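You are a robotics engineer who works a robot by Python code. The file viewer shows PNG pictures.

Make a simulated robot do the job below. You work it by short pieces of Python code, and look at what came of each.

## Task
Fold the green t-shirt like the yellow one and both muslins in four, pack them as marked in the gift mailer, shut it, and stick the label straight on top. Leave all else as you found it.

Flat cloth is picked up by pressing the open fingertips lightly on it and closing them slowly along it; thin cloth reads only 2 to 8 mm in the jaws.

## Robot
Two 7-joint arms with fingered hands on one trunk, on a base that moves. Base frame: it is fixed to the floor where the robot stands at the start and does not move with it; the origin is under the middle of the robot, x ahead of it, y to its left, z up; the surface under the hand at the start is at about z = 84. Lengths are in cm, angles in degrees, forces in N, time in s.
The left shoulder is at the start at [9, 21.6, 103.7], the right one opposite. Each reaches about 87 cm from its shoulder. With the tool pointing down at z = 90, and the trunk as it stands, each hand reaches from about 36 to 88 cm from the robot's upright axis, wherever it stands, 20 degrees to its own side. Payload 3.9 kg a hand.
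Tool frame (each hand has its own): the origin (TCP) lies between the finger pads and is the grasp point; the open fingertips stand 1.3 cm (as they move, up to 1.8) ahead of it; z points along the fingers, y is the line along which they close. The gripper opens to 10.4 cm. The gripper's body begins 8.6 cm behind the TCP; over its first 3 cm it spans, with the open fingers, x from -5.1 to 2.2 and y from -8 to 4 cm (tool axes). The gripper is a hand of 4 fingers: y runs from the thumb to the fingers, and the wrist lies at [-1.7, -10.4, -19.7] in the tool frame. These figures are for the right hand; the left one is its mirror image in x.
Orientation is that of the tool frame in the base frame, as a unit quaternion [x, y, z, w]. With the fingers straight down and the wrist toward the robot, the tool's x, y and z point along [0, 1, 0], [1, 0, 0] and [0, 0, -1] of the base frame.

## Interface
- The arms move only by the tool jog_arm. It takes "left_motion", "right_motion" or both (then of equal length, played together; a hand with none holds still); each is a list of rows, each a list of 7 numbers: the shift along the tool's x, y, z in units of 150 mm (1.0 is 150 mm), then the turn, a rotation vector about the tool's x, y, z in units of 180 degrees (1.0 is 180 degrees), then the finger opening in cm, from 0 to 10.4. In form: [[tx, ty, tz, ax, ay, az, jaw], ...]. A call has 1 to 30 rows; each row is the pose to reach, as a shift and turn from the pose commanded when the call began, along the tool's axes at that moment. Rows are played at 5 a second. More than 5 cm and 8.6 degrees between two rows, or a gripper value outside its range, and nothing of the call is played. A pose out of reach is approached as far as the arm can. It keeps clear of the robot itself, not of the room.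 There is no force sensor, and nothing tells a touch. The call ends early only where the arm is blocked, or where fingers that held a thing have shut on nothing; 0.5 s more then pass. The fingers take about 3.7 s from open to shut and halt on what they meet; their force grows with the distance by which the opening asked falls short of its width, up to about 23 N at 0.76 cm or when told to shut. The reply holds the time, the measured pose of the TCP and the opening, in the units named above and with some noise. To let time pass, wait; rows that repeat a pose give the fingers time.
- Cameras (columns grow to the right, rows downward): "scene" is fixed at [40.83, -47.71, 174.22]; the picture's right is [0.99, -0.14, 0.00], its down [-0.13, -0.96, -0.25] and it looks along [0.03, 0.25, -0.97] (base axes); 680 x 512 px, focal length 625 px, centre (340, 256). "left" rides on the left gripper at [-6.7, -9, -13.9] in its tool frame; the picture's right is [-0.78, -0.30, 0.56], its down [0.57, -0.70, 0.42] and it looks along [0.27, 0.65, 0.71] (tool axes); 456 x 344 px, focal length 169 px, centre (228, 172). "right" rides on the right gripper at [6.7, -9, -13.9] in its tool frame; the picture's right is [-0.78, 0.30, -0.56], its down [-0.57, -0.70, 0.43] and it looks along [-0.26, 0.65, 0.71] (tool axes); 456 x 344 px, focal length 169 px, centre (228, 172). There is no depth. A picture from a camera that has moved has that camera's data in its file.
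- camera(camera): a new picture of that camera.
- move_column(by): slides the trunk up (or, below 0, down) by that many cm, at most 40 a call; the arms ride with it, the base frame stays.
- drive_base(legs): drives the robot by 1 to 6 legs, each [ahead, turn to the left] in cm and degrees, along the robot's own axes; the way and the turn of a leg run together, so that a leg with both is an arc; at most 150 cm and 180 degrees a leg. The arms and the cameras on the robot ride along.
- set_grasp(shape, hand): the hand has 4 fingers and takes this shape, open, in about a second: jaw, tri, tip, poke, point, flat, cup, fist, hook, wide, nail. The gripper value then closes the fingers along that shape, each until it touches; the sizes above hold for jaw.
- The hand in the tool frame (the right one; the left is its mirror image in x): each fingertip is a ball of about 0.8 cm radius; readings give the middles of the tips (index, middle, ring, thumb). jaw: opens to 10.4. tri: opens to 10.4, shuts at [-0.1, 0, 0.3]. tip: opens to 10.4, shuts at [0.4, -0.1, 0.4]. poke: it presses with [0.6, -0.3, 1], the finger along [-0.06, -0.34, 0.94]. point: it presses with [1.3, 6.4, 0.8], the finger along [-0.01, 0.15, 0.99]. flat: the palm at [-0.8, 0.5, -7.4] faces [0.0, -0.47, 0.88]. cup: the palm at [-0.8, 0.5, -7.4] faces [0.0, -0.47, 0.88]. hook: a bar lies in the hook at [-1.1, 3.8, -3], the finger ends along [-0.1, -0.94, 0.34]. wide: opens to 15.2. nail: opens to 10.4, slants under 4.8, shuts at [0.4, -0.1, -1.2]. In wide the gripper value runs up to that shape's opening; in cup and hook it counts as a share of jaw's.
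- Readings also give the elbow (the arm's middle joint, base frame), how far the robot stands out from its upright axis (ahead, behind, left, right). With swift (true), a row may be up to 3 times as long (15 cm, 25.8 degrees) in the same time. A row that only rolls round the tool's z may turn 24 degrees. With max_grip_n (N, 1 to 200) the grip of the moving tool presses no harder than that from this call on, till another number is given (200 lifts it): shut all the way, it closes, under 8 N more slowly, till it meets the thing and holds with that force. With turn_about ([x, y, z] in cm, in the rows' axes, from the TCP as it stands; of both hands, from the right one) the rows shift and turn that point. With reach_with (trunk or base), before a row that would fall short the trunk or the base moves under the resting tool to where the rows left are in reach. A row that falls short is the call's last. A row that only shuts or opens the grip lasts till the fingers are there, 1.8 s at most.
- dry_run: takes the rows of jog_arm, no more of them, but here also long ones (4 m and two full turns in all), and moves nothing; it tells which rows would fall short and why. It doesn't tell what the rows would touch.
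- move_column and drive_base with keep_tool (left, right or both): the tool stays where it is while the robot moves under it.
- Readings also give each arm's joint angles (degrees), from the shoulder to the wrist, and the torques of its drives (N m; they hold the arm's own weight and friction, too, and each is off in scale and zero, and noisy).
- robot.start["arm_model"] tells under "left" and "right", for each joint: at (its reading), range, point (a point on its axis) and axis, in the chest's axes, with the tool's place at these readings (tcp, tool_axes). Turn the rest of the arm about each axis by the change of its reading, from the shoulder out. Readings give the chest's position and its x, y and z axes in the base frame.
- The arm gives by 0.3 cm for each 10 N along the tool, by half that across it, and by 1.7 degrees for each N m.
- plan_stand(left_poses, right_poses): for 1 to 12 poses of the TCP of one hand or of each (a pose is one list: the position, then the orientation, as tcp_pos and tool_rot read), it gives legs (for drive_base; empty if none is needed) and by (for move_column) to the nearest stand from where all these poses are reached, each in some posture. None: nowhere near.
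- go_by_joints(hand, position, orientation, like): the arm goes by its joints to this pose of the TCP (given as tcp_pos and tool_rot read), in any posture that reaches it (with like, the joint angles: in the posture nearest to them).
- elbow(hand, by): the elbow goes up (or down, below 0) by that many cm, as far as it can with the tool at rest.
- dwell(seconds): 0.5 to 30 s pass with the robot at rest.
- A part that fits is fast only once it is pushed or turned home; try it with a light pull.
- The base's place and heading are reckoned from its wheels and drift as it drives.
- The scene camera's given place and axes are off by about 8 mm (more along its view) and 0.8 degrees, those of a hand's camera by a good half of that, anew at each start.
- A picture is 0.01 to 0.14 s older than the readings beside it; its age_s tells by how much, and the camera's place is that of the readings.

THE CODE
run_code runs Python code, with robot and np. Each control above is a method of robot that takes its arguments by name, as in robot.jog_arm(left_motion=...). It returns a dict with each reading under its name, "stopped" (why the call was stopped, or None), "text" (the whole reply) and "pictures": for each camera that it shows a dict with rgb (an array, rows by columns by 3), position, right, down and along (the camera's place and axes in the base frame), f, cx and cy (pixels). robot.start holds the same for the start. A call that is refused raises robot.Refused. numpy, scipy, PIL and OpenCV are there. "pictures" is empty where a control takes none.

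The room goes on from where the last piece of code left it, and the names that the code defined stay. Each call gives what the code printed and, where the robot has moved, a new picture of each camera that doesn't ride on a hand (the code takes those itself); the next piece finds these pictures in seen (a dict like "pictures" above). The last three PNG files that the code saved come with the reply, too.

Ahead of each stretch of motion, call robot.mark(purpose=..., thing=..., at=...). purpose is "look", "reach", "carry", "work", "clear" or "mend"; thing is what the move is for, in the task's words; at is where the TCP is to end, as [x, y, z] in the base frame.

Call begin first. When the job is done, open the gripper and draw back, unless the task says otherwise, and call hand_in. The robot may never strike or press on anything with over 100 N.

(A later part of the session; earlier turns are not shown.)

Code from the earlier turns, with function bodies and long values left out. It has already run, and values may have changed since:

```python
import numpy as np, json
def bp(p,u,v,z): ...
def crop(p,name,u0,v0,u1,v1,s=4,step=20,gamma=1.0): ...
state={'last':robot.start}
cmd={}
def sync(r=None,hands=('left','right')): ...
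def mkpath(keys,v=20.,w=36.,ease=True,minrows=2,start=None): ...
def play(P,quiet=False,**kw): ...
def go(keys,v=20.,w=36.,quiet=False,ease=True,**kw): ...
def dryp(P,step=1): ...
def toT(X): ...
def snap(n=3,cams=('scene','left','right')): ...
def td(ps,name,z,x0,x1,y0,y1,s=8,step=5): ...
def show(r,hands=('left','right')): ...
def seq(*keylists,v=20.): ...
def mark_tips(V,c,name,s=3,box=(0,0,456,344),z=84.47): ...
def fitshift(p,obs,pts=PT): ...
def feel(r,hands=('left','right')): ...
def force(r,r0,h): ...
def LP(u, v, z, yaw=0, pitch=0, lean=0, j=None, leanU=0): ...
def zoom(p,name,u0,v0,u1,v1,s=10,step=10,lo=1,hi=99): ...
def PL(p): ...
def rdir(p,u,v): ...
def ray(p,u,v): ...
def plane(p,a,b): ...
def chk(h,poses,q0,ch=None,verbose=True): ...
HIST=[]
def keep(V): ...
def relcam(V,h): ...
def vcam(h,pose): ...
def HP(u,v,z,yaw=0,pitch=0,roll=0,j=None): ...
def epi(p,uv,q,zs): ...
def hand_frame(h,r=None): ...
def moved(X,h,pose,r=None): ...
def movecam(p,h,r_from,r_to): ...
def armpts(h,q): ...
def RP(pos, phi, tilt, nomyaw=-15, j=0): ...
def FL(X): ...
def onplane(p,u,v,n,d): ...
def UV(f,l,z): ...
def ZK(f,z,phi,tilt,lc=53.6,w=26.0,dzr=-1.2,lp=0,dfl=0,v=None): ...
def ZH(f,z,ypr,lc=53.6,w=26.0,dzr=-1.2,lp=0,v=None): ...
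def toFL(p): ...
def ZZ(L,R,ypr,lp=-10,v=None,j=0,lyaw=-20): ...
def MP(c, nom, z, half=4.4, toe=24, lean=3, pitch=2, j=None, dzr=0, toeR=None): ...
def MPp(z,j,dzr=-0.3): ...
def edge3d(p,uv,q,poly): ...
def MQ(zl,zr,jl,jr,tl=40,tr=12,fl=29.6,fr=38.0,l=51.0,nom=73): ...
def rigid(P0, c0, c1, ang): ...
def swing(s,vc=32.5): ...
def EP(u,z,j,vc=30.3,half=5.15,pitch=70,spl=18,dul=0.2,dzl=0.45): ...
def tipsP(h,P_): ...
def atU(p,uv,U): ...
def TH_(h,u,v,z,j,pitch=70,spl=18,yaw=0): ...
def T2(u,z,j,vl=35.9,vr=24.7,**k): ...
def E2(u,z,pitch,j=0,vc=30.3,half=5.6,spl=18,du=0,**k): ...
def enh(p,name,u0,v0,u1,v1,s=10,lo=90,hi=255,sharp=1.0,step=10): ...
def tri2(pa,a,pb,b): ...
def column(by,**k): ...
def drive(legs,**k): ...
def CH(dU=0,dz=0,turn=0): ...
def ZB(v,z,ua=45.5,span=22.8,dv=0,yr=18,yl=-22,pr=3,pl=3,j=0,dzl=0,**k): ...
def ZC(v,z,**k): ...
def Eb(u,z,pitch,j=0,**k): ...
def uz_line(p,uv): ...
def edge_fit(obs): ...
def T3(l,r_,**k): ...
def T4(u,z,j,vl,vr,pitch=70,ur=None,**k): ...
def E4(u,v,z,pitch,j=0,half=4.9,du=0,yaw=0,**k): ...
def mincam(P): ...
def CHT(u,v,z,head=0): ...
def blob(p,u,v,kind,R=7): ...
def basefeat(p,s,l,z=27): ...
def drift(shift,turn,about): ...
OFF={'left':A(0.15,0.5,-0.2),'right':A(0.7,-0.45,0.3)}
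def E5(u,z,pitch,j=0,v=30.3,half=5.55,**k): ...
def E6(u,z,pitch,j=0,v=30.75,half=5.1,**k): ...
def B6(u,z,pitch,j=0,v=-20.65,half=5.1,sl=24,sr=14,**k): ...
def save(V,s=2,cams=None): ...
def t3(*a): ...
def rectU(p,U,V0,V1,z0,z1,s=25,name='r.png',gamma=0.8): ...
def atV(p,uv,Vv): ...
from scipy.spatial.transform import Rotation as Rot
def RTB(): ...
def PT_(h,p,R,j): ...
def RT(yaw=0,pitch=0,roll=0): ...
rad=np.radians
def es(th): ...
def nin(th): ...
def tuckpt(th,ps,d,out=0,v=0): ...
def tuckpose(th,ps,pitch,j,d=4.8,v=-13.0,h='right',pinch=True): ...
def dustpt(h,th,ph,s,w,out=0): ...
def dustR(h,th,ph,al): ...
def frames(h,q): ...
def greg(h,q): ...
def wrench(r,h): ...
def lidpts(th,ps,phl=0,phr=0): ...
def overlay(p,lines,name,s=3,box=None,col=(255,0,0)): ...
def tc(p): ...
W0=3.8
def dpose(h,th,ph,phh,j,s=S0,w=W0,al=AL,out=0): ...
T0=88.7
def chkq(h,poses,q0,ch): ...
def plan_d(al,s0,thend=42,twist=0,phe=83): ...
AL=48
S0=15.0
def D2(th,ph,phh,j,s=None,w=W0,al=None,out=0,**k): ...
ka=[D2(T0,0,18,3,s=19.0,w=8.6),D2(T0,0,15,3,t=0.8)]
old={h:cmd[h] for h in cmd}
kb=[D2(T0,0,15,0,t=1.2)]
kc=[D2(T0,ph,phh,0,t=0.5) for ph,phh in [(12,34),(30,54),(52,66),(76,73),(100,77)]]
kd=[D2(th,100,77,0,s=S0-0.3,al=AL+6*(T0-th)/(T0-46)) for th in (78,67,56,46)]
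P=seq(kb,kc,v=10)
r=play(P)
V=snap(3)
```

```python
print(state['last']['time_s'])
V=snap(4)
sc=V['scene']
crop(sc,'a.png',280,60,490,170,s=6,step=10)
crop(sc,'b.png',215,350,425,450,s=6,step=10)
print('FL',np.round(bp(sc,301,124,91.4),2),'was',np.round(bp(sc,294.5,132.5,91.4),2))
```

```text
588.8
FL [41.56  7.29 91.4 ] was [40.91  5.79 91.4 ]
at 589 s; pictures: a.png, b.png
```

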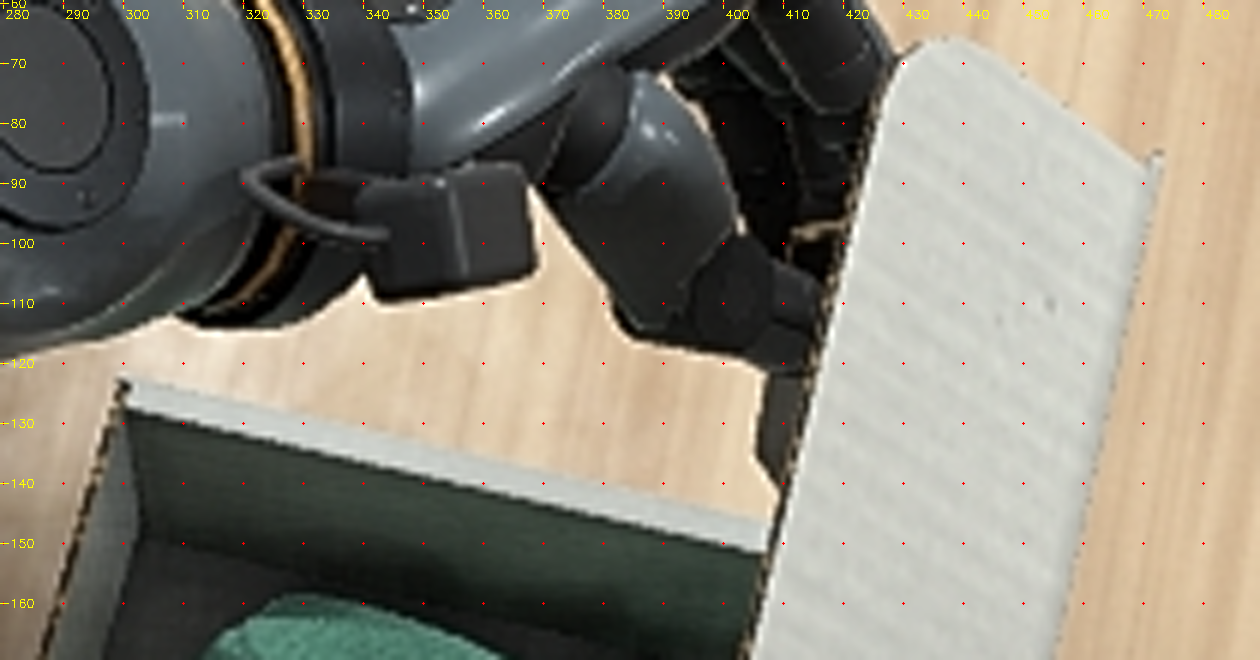

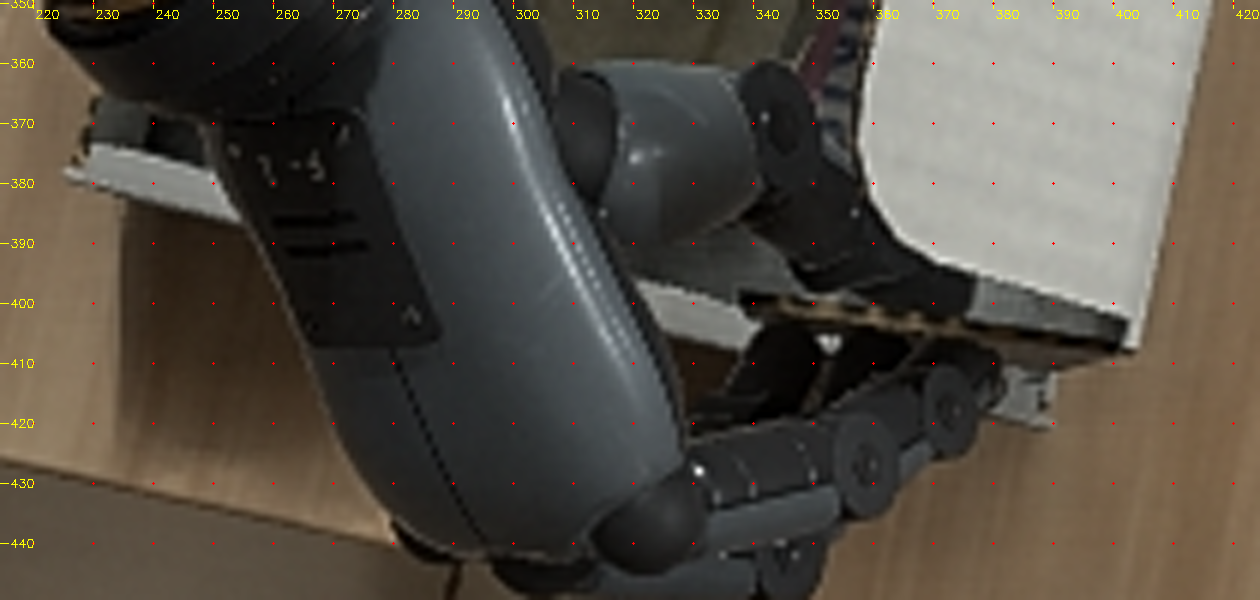

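```python
for n,q,z in [('FL',(299.5,122.5),91.4),('FR',(225,378.5),91.4),('BR',(389.5,421),91.4),('Lwall',(408,147),91.4),('creaseL',(472.5,85),113.1),('creaseR',(403.5,407.5),113.1),('dustR tip',(338,399),109.9),('dustR root',(400,407),112.3),('dustL tip',(411.5,99),109.9)]:
    print(n,np.round(bp(sc,*q,z),2))
o=HIST[88]['scene']
for n,q,z in [('FL',(294.5,131.5),91.4),('FR',(229.5,391.5),91.4),('BR',(394.5,427),91.4)]:
    print('old',n,np.round(bp(o,*q,z),2))
```

```text
FL [41.29  7.48 91.4 ]
FR [ 39.36 -30.25  91.4 ]
BR [ 61.39 -31.42  91.4 ]
Lwall [57.44  6.76 91.4 ]
creaseL [ 62.39   5.14 113.1 ]
creaseR [ 60.67 -30.25 113.1 ]
dustR tip [ 54.37 -30.57 109.9 ]
dustR root [ 60.41 -30.23 112.3 ]
dustL tip [ 56.18   3.96 109.9 ]
old FL [40.88  5.94 91.4 ]
old FR [ 40.33 -31.76  91.4 ]
old BR [ 62.15 -32.03  91.4 ]
at 589 s; pictures: none, as the robot has not moved
```

```python
BP=dict(c=np.array([62.2,-12.5,91.5]),yaw=-2.9)
def bR(): return Rot.from_euler('z',BP['yaw'],degrees=True)
def bW(x): return BP['c']+bR().apply(x)
def bL(X): return bR().inv().apply(np.array(X)-BP['c'])
def truepose(h,pose=None):
    p,R,j=pose or cmd[h]
    return np.array(toT(p))+OFF[h],RTB().inv()*R,j
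def hingeRot(dth):  # lid lowered by dth degrees
    return Rot.from_rotvec(bR().apply([0,-1,0])*rad(dth))
print(np.round(hingeRot(30).apply([0,0,1]),2))
base={}
for h,dv,dz in (('left',0.3,-0.5),('right',0.75,-0.2)):
    p,R,j=truepose(h); print(h,np.round(bL(p),2))
    base[h]=(p+bR().apply([0,dv,dz]),R)
def low(dth,tw=0,**k):
    o={}
    for h in base:
        p,R=base[h]; Rh=hingeRot(dth)
        o[h]=PT_(h,BP['c']+Rh.apply(p-BP['c']),hingeRot(dth-tw)*R,0)
    return dict(o,**k)
k1=[low(2,0,t=0.6),low(8,1,t=0.6)]
k2=[low(d,d*6/42) for d in (16,25,34,42)]
P=seq(k1,k2,v=10); print(dryp(P)[:200])
robot.mark(purpose='work',thing="gift mailer's lid",at=[float(x) for x in np.round(k2[-1]['right'][0],1)])
r=go(k1,v=8)
for h in cmd: print(h,wrench(r,h)[0],r[h+'_fingertips'])
V=snap(3); keep(V); sc=V['scene']
crop(sc,'a.png',280,60,490,170,s=6,step=10)
crop(sc,'b.png',215,350,425,450,s=6,step=10)
crop(V['right'],'c.png',170,140,400,344,s=5,step=20,gamma=0.8)
```

```text
[-0.5   0.03  0.87]
left [-4.91 16.57 15.17]
right [ -3.56 -17.95  15.17]
every row is in reach
left fingertips at the last pose, as now bent (base frame): [[49.6, -12.7, 100.1], [49.0, -12.6, 98.3], [48.8, -11.4, 96.5], [48.3, -14.0, 99.4]]
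right fingertips at the last pos
left tcp [ 55.8    4.54 106.03] err [-0.21  0.35  0.49] rot [-0.9 -0.5 -0.7] gap 0.0 elbow [ 24.  29. 119.] q [66.0, 61.5, -78.4, 124.4, 20.2, -101.2, 173.0]
right tcp [ 54.92 -29.65 105.76] err [-0.21 -0.71  0.44] rot [-1.1  0.3  0.5] gap 0.03 elbow [ 24. -54. 119.] q [64.6, 61.9, -78.0, 126.0, 19.0, -103.2, 172.7]
t 590.9 stopped None chest [ -5.85 -12.53 121.21]
left [0.5 5.1 2.8] [[-0.83, 1.04, 0.52], [1.06, 0.59, 0.3], [3.1, 1.26, -0.06], [-0.07, -0.81, 0.16]]
right [ -0.2 -11.3   6.4] [[0.65, 0.67, 0.41], [-1.13, 0.38, 0.32], [-3.04, 0.14, -0.07], [0.07, -0.8, 0.24]]
at 591 s; pictures: scene, a.png, b.png, c.png
```

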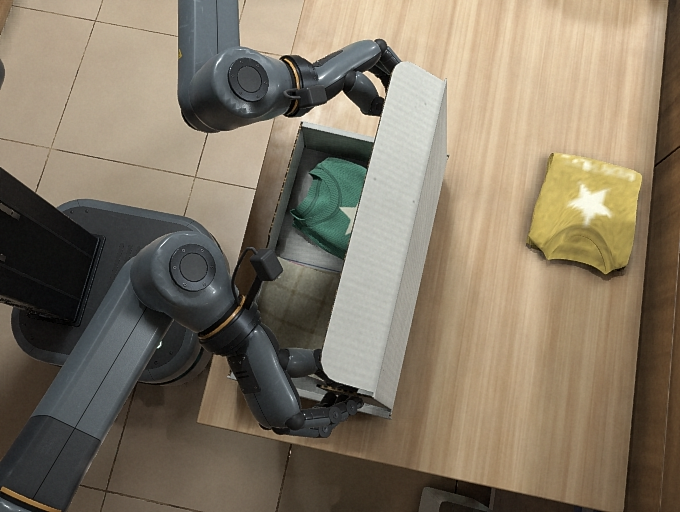

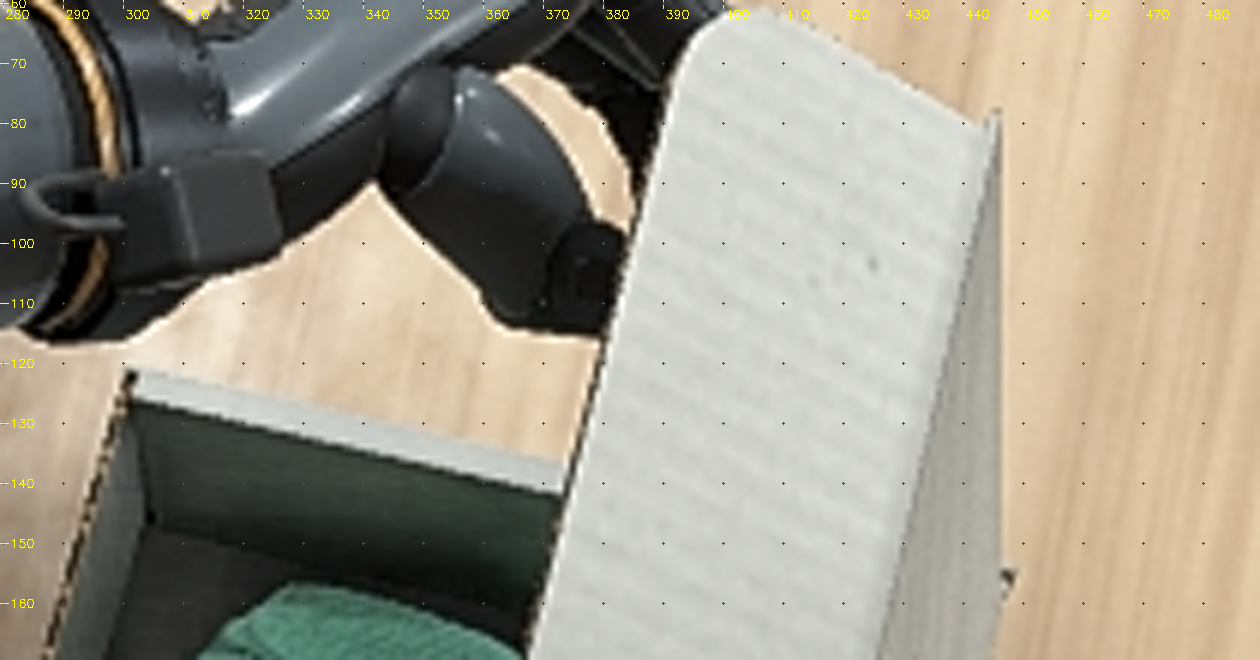

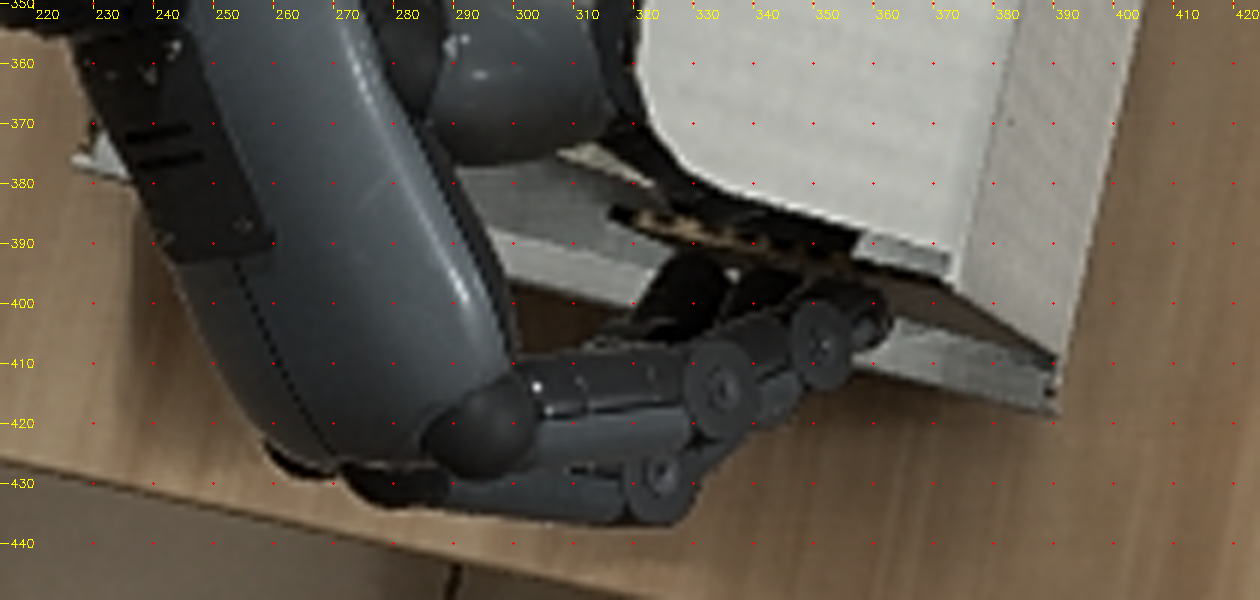

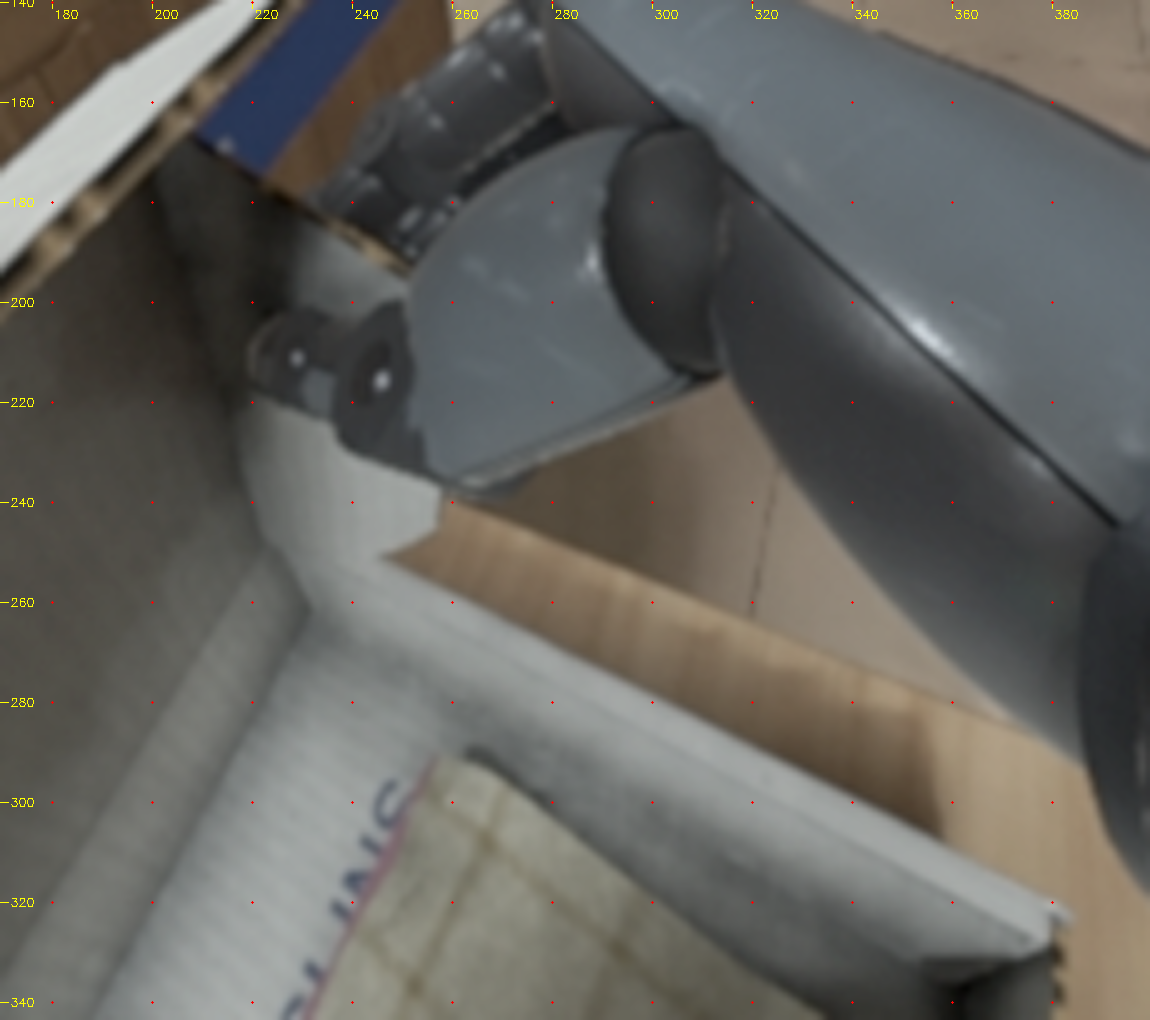

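```python
P_={}
for n,q,z in [('FL',(300.7,121),91.4),('FR',(226.3,376),91.4),('BR',(390.7,418.5),91.4),('BL',(448.5,154.5),91.4),('creaseL',(446,77.5),112.8),('creaseR',(374.5,397.5),112.8),('dustR tip',(316.5,385),108.5),('dustR root',(372,396.5),112.0),('dustR hinge',(390,409.5),91.6),('Rwall inner',(300,388.3),91.4)]:
    P_[n]=bp(sc,*q,z); print(n,np.round(P_[n],2),np.round(bL(P_[n]),2))
```

```text
FL [41.41  7.75 91.4 ] [-21.78  19.17  -0.1 ]
FR [ 39.45 -29.91  91.4 ] [-21.84 -18.54  -0.1 ]
BR [ 61.49 -31.09  91.4 ] [  0.23 -18.6   -0.1 ]
BL [63.36  6.75 91.4 ] [ 0.18 19.28 -0.1 ]
creaseL [ 59.42   5.67 112.8 ] [-3.7 18.  21.3]
creaseR [ 57.8  -29.85 112.8 ] [ -3.52 -17.55  21.3 ]
dustR tip [ 51.91 -29.56 108.5 ] [ -9.42 -17.56  17.  ]
dustR root [ 57.59 -29.76 112.  ] [ -3.74 -17.48  20.5 ]
dustR hinge [ 61.19 -30.    91.6 ] [ -0.12 -17.53   0.1 ]
Rwall inner [ 49.23 -29.6   91.4 ] [-12.09 -17.73  -0.1 ]
at 591 s; pictures: none, as the robot has not moved
```

```python
BP['c']=np.array([62.3,-12.17,91.5])
p,R=base['right']; base['right']=(p+bR().apply([0,0.35,0]),R)
p,R=base['left']; base['left']=(p+bR().apply([0,0.05,-0.1]),R)
k2=[low(12,1.7,t=0.4)]+[low(d,d*6/42) for d in (20,29)]
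P=mkpath(k2,v=7); print(dryp(P)[:30])
r=play(P)
for h in cmd: print(h,wrench(r,h)[0],r[h+'_fingertips'])
V=snap(3); keep(V); sc=V['scene']
save(V)
```

```text
every row is in reach
left fin
left tcp [ 51.27   4.82 102.38] err [-0.31  0.35  0.36] rot [-0.9 -0.2 -0.8] gap 0.0 elbow [ 18.  30. 107.] q [35.4, 53.2, -67.7, 123.5, -22.0, -101.5, 172.9]
right tcp [ 50.13 -28.93 102.67] err [-0.27 -0.58  0.35] rot [-1.   0.7  0.8] gap 0.0 elbow [ 19. -54. 108.] q [37.9, 52.9, -71.6, 124.5, -22.8, -106.2, 173.1]
t 592.9 stopped None chest [ -5.87 -12.5  121.19]
left [-0.3  7.   3.1] [[-0.83, 1.04, 0.52], [1.11, 0.49, 0.22], [3.1, 1.26, -0.06], [-0.07, -0.9, 0.39]]
right [ -1.7 -11.4   6.5] [[0.72, 0.63, 0.38], [-1.06, 0.53, 0.28], [-2.94, 0.11, -0.06], [0.07, -0.8, 0.24]]
at 593 s; pictures: scene, scene.png, left.png, right.png
```

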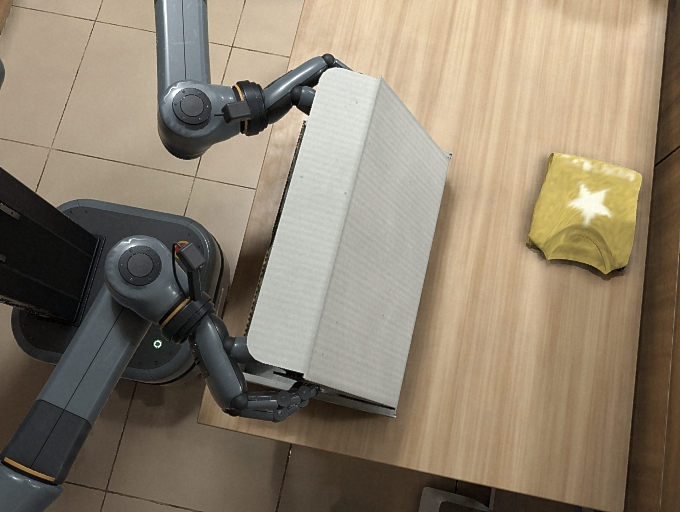

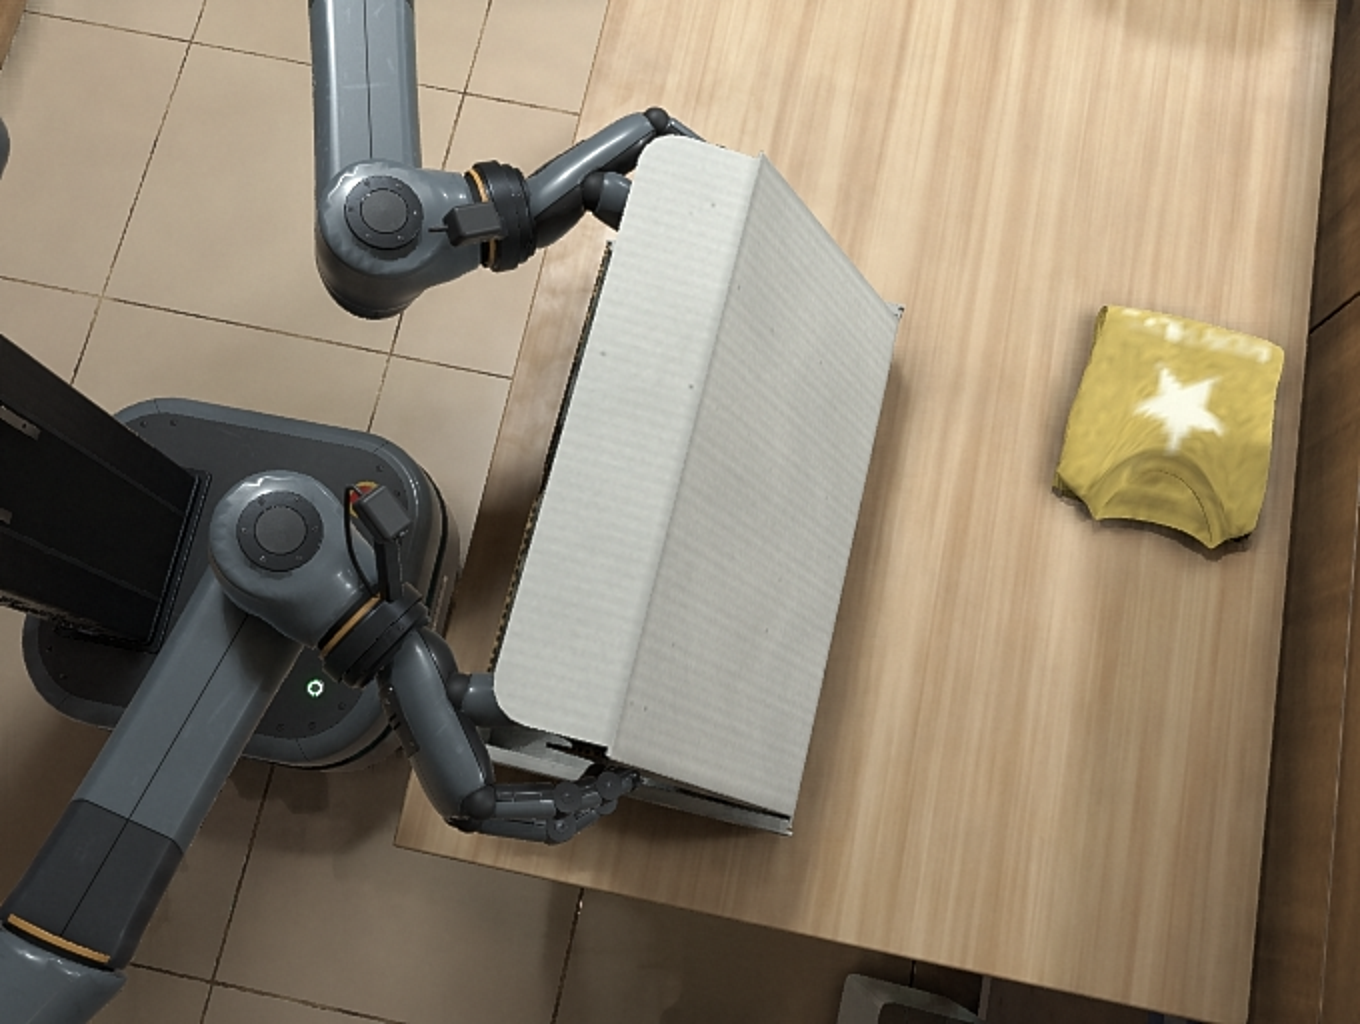

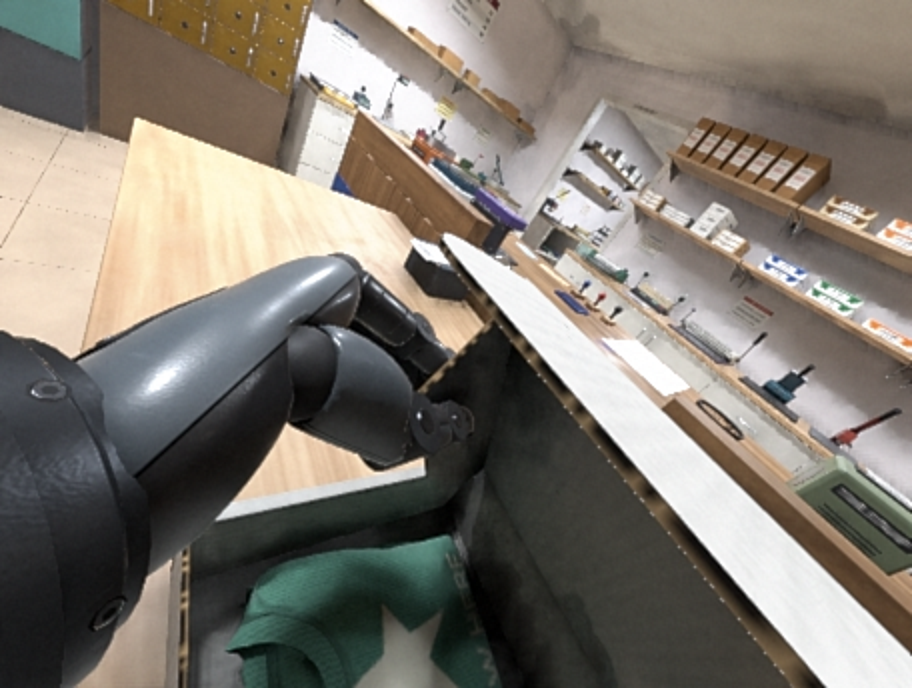

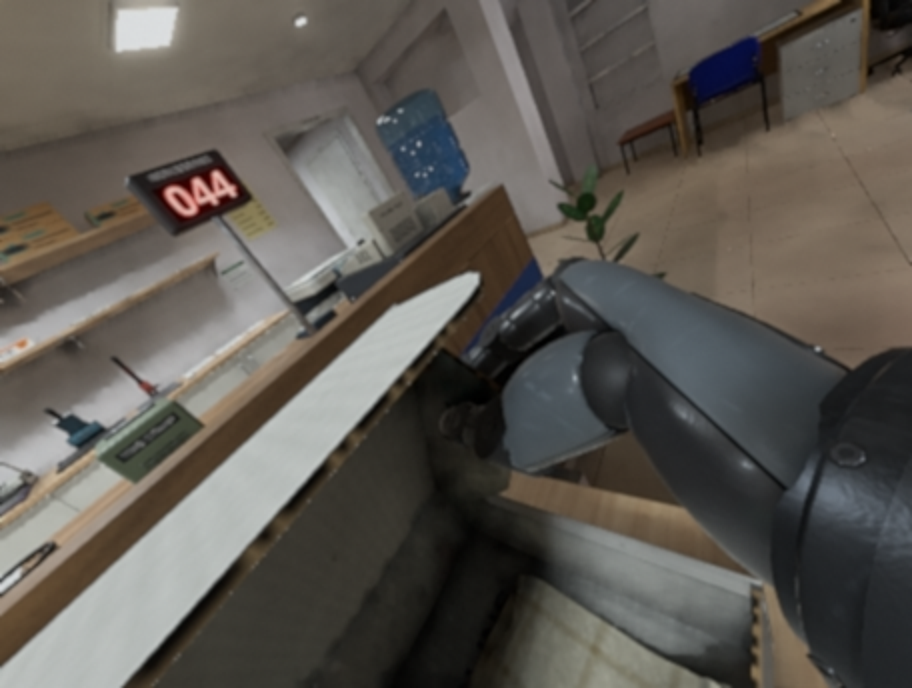

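```python
crop(sc,'b.png',215,340,425,440,s=6,step=10)
crop(V['right'],'c.png',190,170,330,300,s=8,step=10,gamma=0.6)
for n,q,z in [('FL',(304,120.5),91.4),('BR',(395.7,417),91.4),('BL',(452,153),91.4),('creaseL',(381,76.5),110.2),('creaseR',(303.5,378.5),110.2)]:
    X=bp(sc,*q,z); print(n,np.round(X,2),np.round(bL(X),2))
for e in (42,45,48):
    k3=[low(d,d*6/42) for d in (36,e)]
    print(e,dryp(mkpath(k3,v=7))[:160])
```

```text
FL [41.87  7.92 91.4 ] [-21.42  19.03  -0.1 ]
BR [ 62.09 -30.78  91.4 ] [  0.73 -18.59  -0.1 ]
BL [63.82  7.08 91.4 ] [ 0.54 19.3  -0.1 ]
creaseL [ 52.26   5.93 110.2 ] [-10.95  17.57  18.7 ]
creaseR [ 50.55 -29.26 110.2 ] [-10.87 -17.67  18.7 ]
42 every row is in reach
left fingertips at the last pose, as now bent (base frame): [[49.8, -12.7, 100.0], [49.0, -12.6, 98.2], [48.9, -11.4, 96.3], [48.5, -14.0,
45 every row is in reach
left fingertips at the last pose, as now bent (base frame): [[49.4, -12.5, 99.3], [48.7, -12.4, 97.4], [48.7, -11.3, 95.6], [48.1, -13.9, 
48 every row is in reach
left fingertips at the last pose, as now bent (base frame): [[49.1, -12.4, 98.6], [48.4, -12.3, 96.7], [48.5, -11.2, 94.9], [47.8, -13.7,
at 593 s; pictures: scene, b.png, c.png
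```

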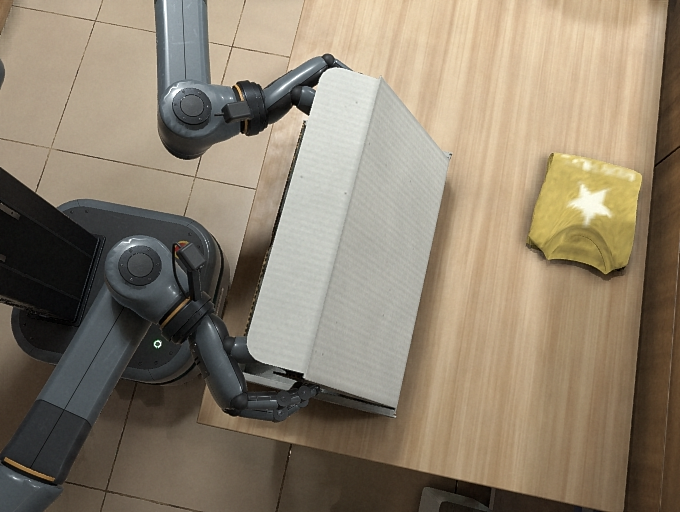

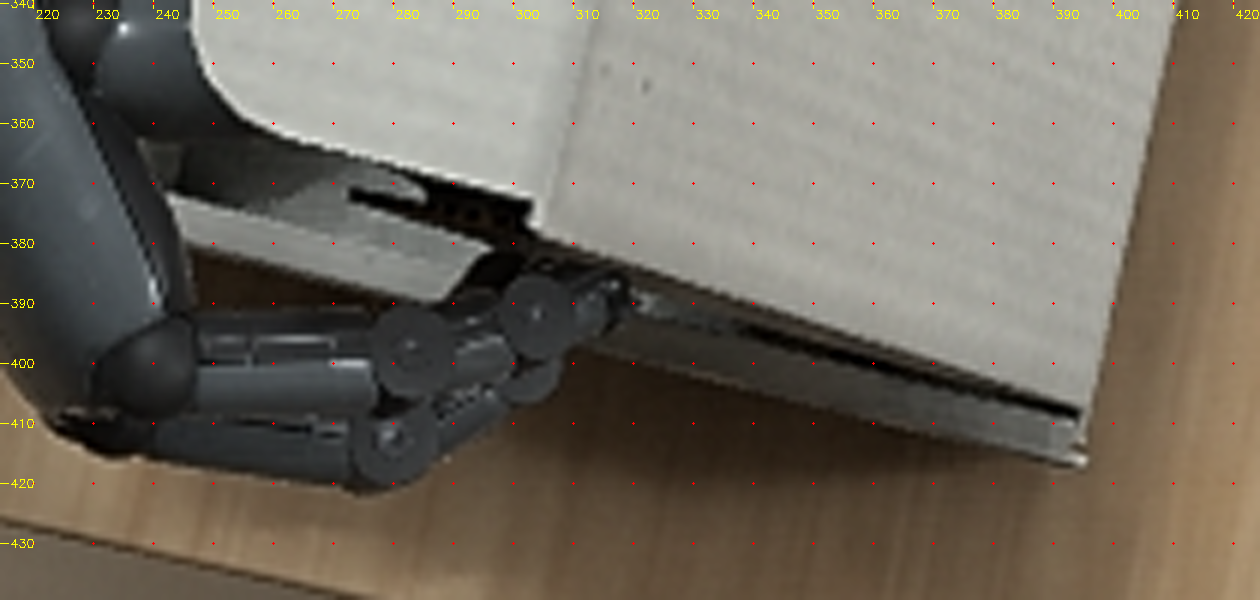

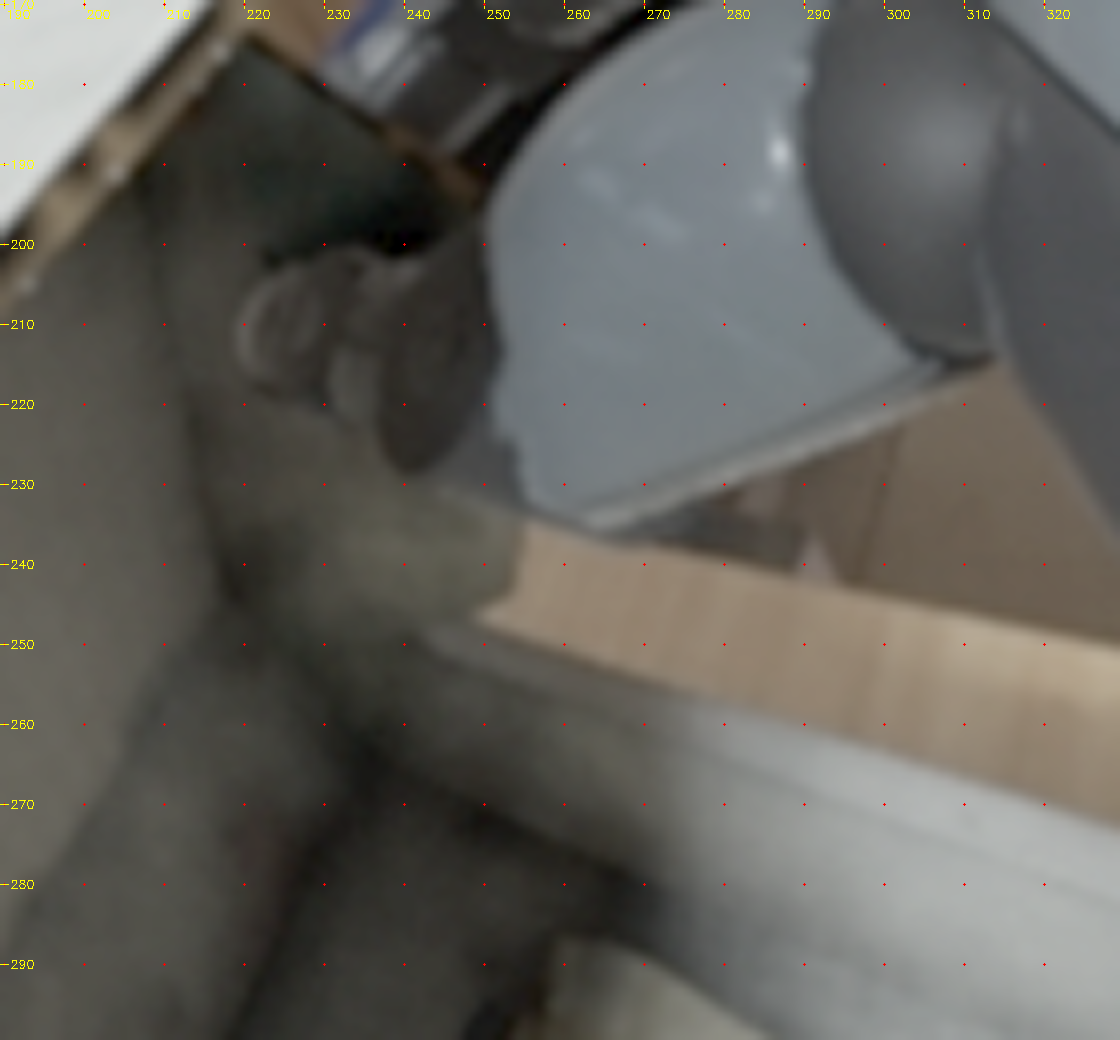

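```python
def low2(dth,tw,dl=0,dr=0,j=0,**k):
    o={}
    for h,dv in (('left',dl),('right',dr)):
        p,R=base[h]; Rh=hingeRot(dth)
        o[h]=PT_(h,BP['c']+Rh.apply(p-BP['c'])+bR().apply([0,dv,0]),hingeRot(dth-tw)*R,j)
    return dict(o,**k)
k3=[low2(36,5.1),low2(43,6.1,0.2,-0.15),low2(48,6.9,0.75,-0.6,t=0.5)]
Cn=np.array([62.85,-12.0,91.5])
def bP(h,x,R,j,c=None):
    c=Cn if c is None else c
    return PT_(h,c+bR().apply(x),bR()*R,j)
pe,Re,_=truepose('right',k3[-1]['right']); print(np.round(bR().inv().apply(pe-Cn),2)); print(np.round((bR().inv()*Re).as_matrix(),2))
def corner(th,ps,dj=0,df=5.5,dt=4.4,v=0.0,lift=0,h='right',c=None,jmax=10.4):
    C=21.6*es(th); no=-nin(th)
    F=C-df*es(th)+(0.95+lift)*no
    ef=np.cos(rad(ps))*es(th)+np.sin(rad(ps))*nin(th); nf=np.sin(rad(ps))*es(th)-np.cos(rad(ps))*nin(th)
    T=C+dt*ef+0.95*nf
    d=F-T; D=np.linalg.norm(d); pitch=np.degrees(np.arctan2(d[2],d[0])); j=min(jmax,D-1.7+dj)
    R=RT(0,pitch,0)
    p=F+[0,v,0]-R.apply([0,0.8+j/2,0.4])
    return bP(h,p,R,j,c),pitch,j
for th,ps in [(40,54),(36,72),(31,92),(26,108),(14,104)]: print(th,ps,np.round(corner(th,ps)[1:],1))
Rl=bR().inv()*Re; pl=bR().inv().apply(pe-Cn)
from scipy.spatial.transform import Slerp
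def sl_(Ra,Rb,t): return Slerp([0,1],Rot.concatenate([Ra,Rb]))([t])[0]
Rf=RT(0,-12,0)
kr=[dict(right=bP('right',pl+[-0.3,-0.2,0],Rl,2.4),t=0.9),
    dict(right=bP('right',pl+[-5.8,-0.6,0.3],sl_(Rl,Rf,0.05),3.2),t=0.6),
    dict(right=bP('right',[-21.5,-25.5,9.5],sl_(Rl,Rf,0.25),4.5)),
    dict(right=bP('right',[-20.5,-25.5,17.5],sl_(Rl,Rf,0.55),6.5)),
    dict(right=bP('right',[-18.5,-14,20],sl_(Rl,Rf,0.85),8.5)),
    dict(right=corner(40,50,dj=0.8,lift=2.5,v=-0.5)[0])]
P=seq(k3,kr,v=16); print(len(P['right']) if isinstance(P,dict) else len(P)); print(dryp(P)[:400])
```

```text
[-14.1  -17.98   7.31]
[[ 0.08  0.2   0.98]
 [ 0.2  -0.96  0.18]
 [ 0.98  0.18 -0.11]]
40 54 [-16.   8.]
36 72 [-4.1  7.4]
31 92 [9.5 6.6]
26 108 [21.1  5.7]
14 104 [31.5  5.9]
33
right hand would fall short: row 17, 18, 19, 20, 21, 22, 23, 24, 25, 26, 27, 28, 29, 30 (row 17: joint 4 at its end (1 is at the shoulder); short by 0.7 cm and 3.0 degrees; another posture of the arm reaches the last pose; with reach_with the robot looks for a place from which the rows are in reach)
left fingertips at the last pose, as now bent (base frame): [[49.4, -11.7, 98.6], [48.7, -11.6, 96.
at 593 s; pictures: scene
```

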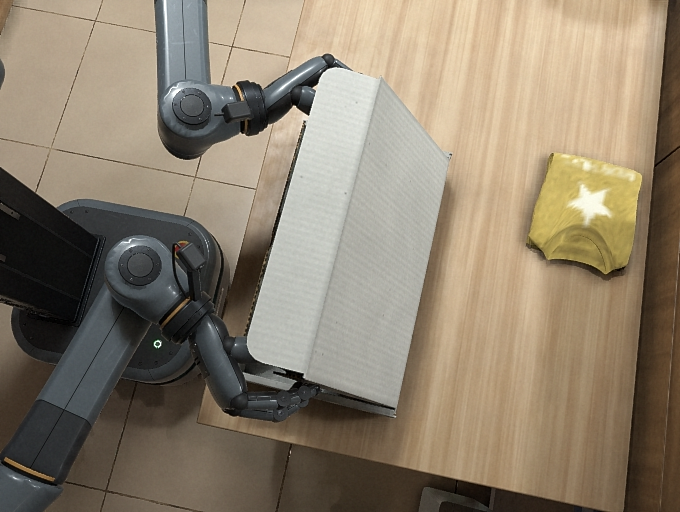

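```python
Rz=lambda a: Rot.from_euler('z',a,degrees=True)
kr=[dict(right=bP('right',pl+[-0.3,-0.2,0],Rl,2.4),t=0.9),
    dict(right=bP('right',pl+[-5.6,-0.8,0.3],Rz(10)*Rl,3.2),t=0.6),
    dict(right=bP('right',[-19.5,-24.5,9.3],sl_(Rz(45)*Rl,RT(0,5,50),0.2),4.5)),
    dict(right=bP('right',[-18,-24.5,17],RT(0,5,50),6.5)),
    dict(right=bP('right',[-17.5,-12,19.5],RT(0,-9,20),8.5)),
    dict(right=corner(40,50,dj=0.8,lift=2.5,v=-0.5)[0])]
P=seq(k3,kr,v=16); print(len(P['right']) if isinstance(P,dict) else len(P)); print(dryp(P)[:400])
kt=[dict(right=corner(th,ps,v=-0.5)[0]) for th,ps in [(40,54),(36,72),(31,92),(26,108),(14,104)]]
chk('right',[k['right'] for k in k3+kr+kt],r['right_joint angles'])
```

```text
35
right hand would fall short: row 14, 15, 16, 23, 24, 25, 26, 27, 28, 29, 30 (row 14: joint 7 at its end (1 is at the shoulder); short by 0.7 cm and 6.0 degrees; another posture of the arm reaches the last pose; with reach_with the robot looks for a place from which the rows are in reach)
left fingertips at the last pose, as now bent (base frame): [[49.4, -11.7, 98.6], [48.7, -11.6, 96.7], [48.8, -
right [ 49. -28. 101.] e 0.02 [  27.   48.  -67.  120.  -38. -101.  171.] elbow [ 15. -53. 103.]
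right [ 48. -28.  99.] e 0.01 [ 15.  41. -60. 115. -54. -93. 171.] elbow [ 11. -51.  99.]
right [ 47. -29.  98.] e 0.02 [  2.  32. -49. 110. -69. -81. 171.] elbow [  4. -48.  96.]
right [ 47. -29.  98.] e 0.02 [  1.  32. -48. 111. -70. -80. 171.] elbow [  4. -48.  96.]
right [ 42. -29.  99.] e 0.21 [-27.  20. -31. 120. -90. -47. 171.] elbow [-10. -42.  95.]
right [ 42. -35. 100.] e 0.00 [-30.  29.   3. 120. -70.  19. 171.] elbow [-12. -48.  98.]
right [ 43. -35. 108.] e 0.01 [-36.  96.  17. 120. -31.  19. 171.] elbow [ -1. -64. 125.]
right [ 44. -23. 110.] e 7.36 [-11. 146.   4. 125.  10.  16. 171.] elbow [  7. -51. 144.]
right [ 46. -11. 105.] e 24.17 [-16. 146.  14. 123.  24.   6. 171.] elbow [  9. -51. 144.]
right [ 46. -11. 104.] e 23.55 [-21. 146.  14. 117.  16.  15. 171.] elbow [ 10. -51. 144.]
right [ 45. -11. 102.] e 15.66 [-65. 146.  73. 123.  69. -63. 105.] elbow [ 18. -52. 136.]
right [ 45. -11. 100.] e 17.31 [-65. 146.  66. 130.  45. -68. 124.] elbow [ 18. -52. 136.]
right [ 45. -11.  98.] e 21.19 [-65. 146.  58. 133.  27. -78. 137.] elbow [ 18. -52. 135.]
right [ 43. -11.  94.] e 29.06 [-65. 146.  49. 137.  13. -95. 153.] elbow [ 18. -53. 135.]
at 593 s; pictures: scene
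```

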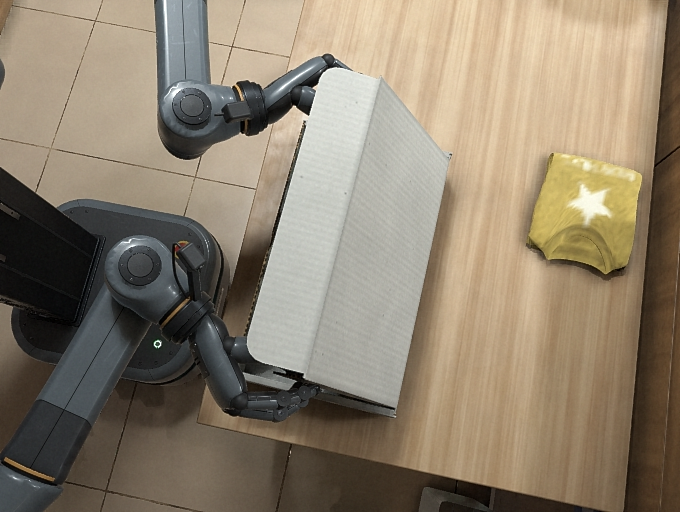

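```python
Ry=lambda a: Rot.from_euler('y',a,degrees=True)   # +a pitches a forward-pointing hand down
def mk_kr(b1,y1,b2,y2,u2,b3,y3,u3):
    return [dict(right=bP('right',pl+[-0.3,-0.2,0],Ry(2)*Rl,2.4),t=0.9),
    dict(right=bP('right',pl+[-5.5,-0.8,0.3],Rz(y1)*Ry(b1)*Rl,3.2),t=0.6),
    dict(right=bP('right',[u2,-24.5,9.3],Rz(y2)*Ry(b2)*Rl,4.2)),
    dict(right=bP('right',[u3,-24,17],Rz(y3)*Ry(b3)*Rl,6.0)),
    dict(right=bP('right',[-16,-12,19.5],RT(-12,-2,4),8.5)),
    dict(right=corner(40,50,dj=0.8,lift=2.5,v=-0.5)[0])]
def rows_of(P,h):
    return P[h] if isinstance(P,dict) else [x[h] for x in P]
for prm in [(12,0,28,10,-18,55,35,-15.5),(14,3,30,18,-17.5,55,45,-15),(14,0,35,8,-17,60,30,-15),(15,0,32,14,-17.5,62,42,-16)]:
    kr=mk_kr(*prm); P=seq(k3,kr,v=16)
    E,Q=chkq('right',rows_of(P,'right'),r['right_joint angles'],None)
    print(prm,len(E),E.max(),Q[:,3].max(),Q[:,5].min(),Q[:,5].max(),Q[:,6].max(),Q[-1])
    print('   ',dryp(P)[:170])
```

```text
(12, 0, 28, 10, -18, 55, 35, -15.5) 33 0.02 143.0 -114.0 -81.0 171.0 [  55.   27.  -48.  117.   34. -111.   74.]
    every row is in reach
left fingertips at the last pose, as now bent (base frame): [[49.4, -11.7, 98.6], [48.7, -11.6, 96.7], [48.8, -10.5, 94.9], [48.1, -13.1, 97.6]]
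rig
(14, 3, 30, 18, -17.5, 55, 45, -15) 32 0.43 143.0 -114.0 -71.0 171.0 [  55.   27.  -48.  117.   34. -111.   74.]
    every row is in reach
left fingertips at the last pose, as now bent (base frame): [[49.4, -11.7, 98.6], [48.7, -11.6, 96.7], [48.8, -10.5, 94.9], [48.1, -13.1, 97.6]]
rig
(14, 0, 35, 8, -17, 60, 30, -15) 33 0.02 143.0 -108.0 -81.0 171.0 [  62.   35.  -54.  119.   43. -106.   82.]
    every row is in reach
left fingertips at the last pose, as now bent (base frame): [[49.4, -11.7, 98.6], [48.7, -11.6, 96.7], [48.8, -10.5, 94.9], [48.1, -13.1, 97.6]]
rig
(15, 0, 32, 14, -17.5, 62, 42, -16) 33 0.04 143.0 -114.0 -80.0 171.0 [  55.   27.  -48.  117.   34. -111.   74.]
    every row is in reach
left fingertips at the last pose, as now bent (base frame): [[49.4, -11.7, 98.6], [48.7, -11.6, 96.7], [48.8, -10.5, 94.9], [48.1, -13.1, 97.6]]
rig
at 593 s; pictures: scene
```

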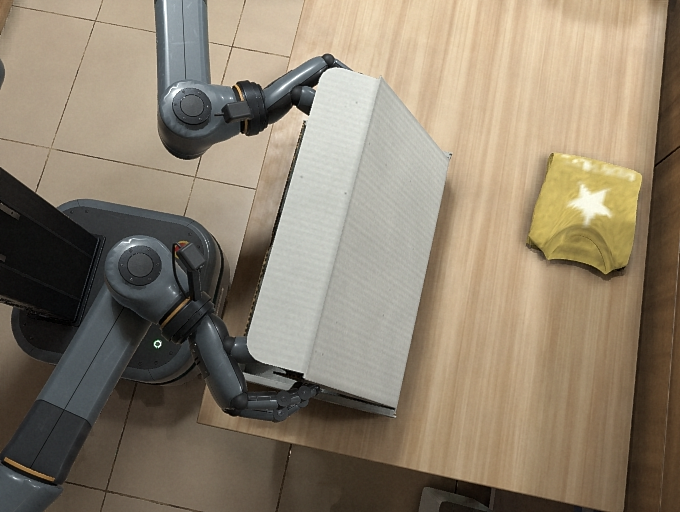

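```python
def spheres(h,pose):
    p,R,j=truepose(h,pose); a=j/2; sx=1 if h=='right' else -1
    S=[(0,-0.9-a,0.3,.8),(0,-1.7-.85*a,-1.4,1.0),(0,-3.0-.55*a,-3.6,1.2),(0,-3.4-.25*a,-6,1.7),(0,-3.2,-8.5,2.0),(-1.3,0,-9,3.4),(-1.7,-6,-14,4.2),(-1.7,-10.4,-19.7,5),(6.7,-9,-13.9,2.5),(3.5,-7.5,-14,1.2)]
    for x,z in ((0.8,.4),(-1.1,.4),(-3.1,0)):
        S+=[(x,0.8+a,z,.8),(x,1.8+.85*a,z-1.6,.9),(x,3.2+.5*a,z-4,1.0)]
    S=np.array(S); S[:,0]*=sx
    return p+R.apply(S[:,:3]),S[:,3]
def lidcloud(th,ps,c):
    pts=[]
    for v in np.arange(-17.7,17.8,0.5):
        for s in np.arange(0,21.7,0.6): pts.append(s*es(th)+[0,v,0])
        if abs(v)<17.3:
            ef=np.cos(rad(ps))*es(th)+np.sin(rad(ps))*nin(th)
            for d in np.arange(0,6.71,0.335):
                if abs(v)<15.3 or d<4.7 or (abs(v)-15.3)**2+(d-4.7)**2<4: pts.append(21.6*es(th)+d*ef+[0,v,0])
    for sg in (1,-1):
        for s in np.arange(0.4,20.8,0.4):
            wm=np.interp(s,[0.3,1,2.7,5.6,9,18.4,20.8],[0,2,3.5,5,6.4,6.4,0])
            for w in np.linspace(0,wm,14): pts.append(s*es(th)+w*nin(th)+[0,sg*17.7,0])
        for u in np.arange(-21.9,0,0.5):
            for v in (18,18.8): pts.append([u,sg*v,0])
    for v in np.arange(-18.8,18.9,0.5): pts.append([-21.8,v,0])
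    return c+bR().apply(np.array(pts))
from scipy.spatial import cKDTree
def clear(h,poses,cloud,other=None):
    T_=cKDTree(cloud); o=[]
    for ps_ in poses:
        X,rr=spheres(h,ps_); d=T_.query(X)[0]-rr-0.15; i=d.argmin(); e=[round(d[i],1),int(i)]
        if other is not None:
            Y,r2=other; e.append(round((np.linalg.norm(X[:,None]-Y[None],axis=2)-rr[:,None]-r2[None]).min(),1))
        o.append(tuple(float(x) for x in e))
    return o
kr=[dict(right=bP('right',pl+[-0.3,-0.2,0],Ry(2)*Rl,2.4),t=0.9),
    dict(right=bP('right',pl+[-5.9,-0.9,0.3],Ry(14)*Rl,3.0),t=0.6),
    dict(right=bP('right',[-19.6,-23.2,8.2],Rz(3)*Ry(22)*Rl,3.4),t=0.4),
    dict(right=bP('right',[-16.8,-25.5,11],Rz(10)*Ry(38)*Rl,4.4)),
    dict(right=bP('right',[-15,-24.5,17.3],Rz(30)*Ry(60)*Rl,6.0)),
    dict(right=bP('right',[-16,-12,19.5],RT(-12,-2,4),8.5)),
    dict(right=corner(40,50,dj=0.8,lift=2.5,v=-0.5)[0])]
P=seq(k3,kr,v=16); R_=rows_of(P,'right')
E,Q=chkq('right',R_,r['right_joint angles'],None); print(len(E),E.max(),Q[:,3].max(),Q[:,5].min()); print(dryp(P)[:150])
print(clear('right',R_[len(rows_of(mkpath(k3,v=16),'right')):],lidcloud(41,54,Cn),spheres('left',k3[-1]['left'])))
```

```text
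34 0.02 143.0 -108.0
every row is in reach
left fingertips at the last pose, as now bent (base frame): [[49.4, -11.7, 98.6], [48.7, -11.6, 96.7], [48.8, -10.5, 94.9], [48.
[(-0.2, 0.0, 11.4), (0.0, 0.0, 11.4), (0.3, 0.0, 11.5), (0.5, 0.0, 11.5), (0.6, 0.0, 11.6), (0.7, 0.0, 11.7), (0.6, 0.0, 12.1), (1.0, 0.0, 13.1), (1.6, 0.0, 14.6), (1.9, 0.0, 17.8), (3.0, 0.0, 20.7), (3.9, 0.0, 23.7), (4.1, 0.0, 26.1), (3.9, 0.0, 27.3), (3.7, 0.0, 28.7), (3.8, 0.0, 29.7), (4.2, 0.0, 29.7), (4.3, 0.0, 29.3), (4.1, 0.0, 28.0), (4.1, 0.0, 26.1), (4.6, 0.0, 23.7), (4.9, 0.0, 21.3), (5.2, 0.0, 19.1), (4.9, 0.0, 16.9), (3.9, 0.0, 14.3), (2.4, 0.0, 11.6), (0.9, 0.0, 9.4), (0.4, 0.0, 8.7)]
at 593 s; pictures: scene
```

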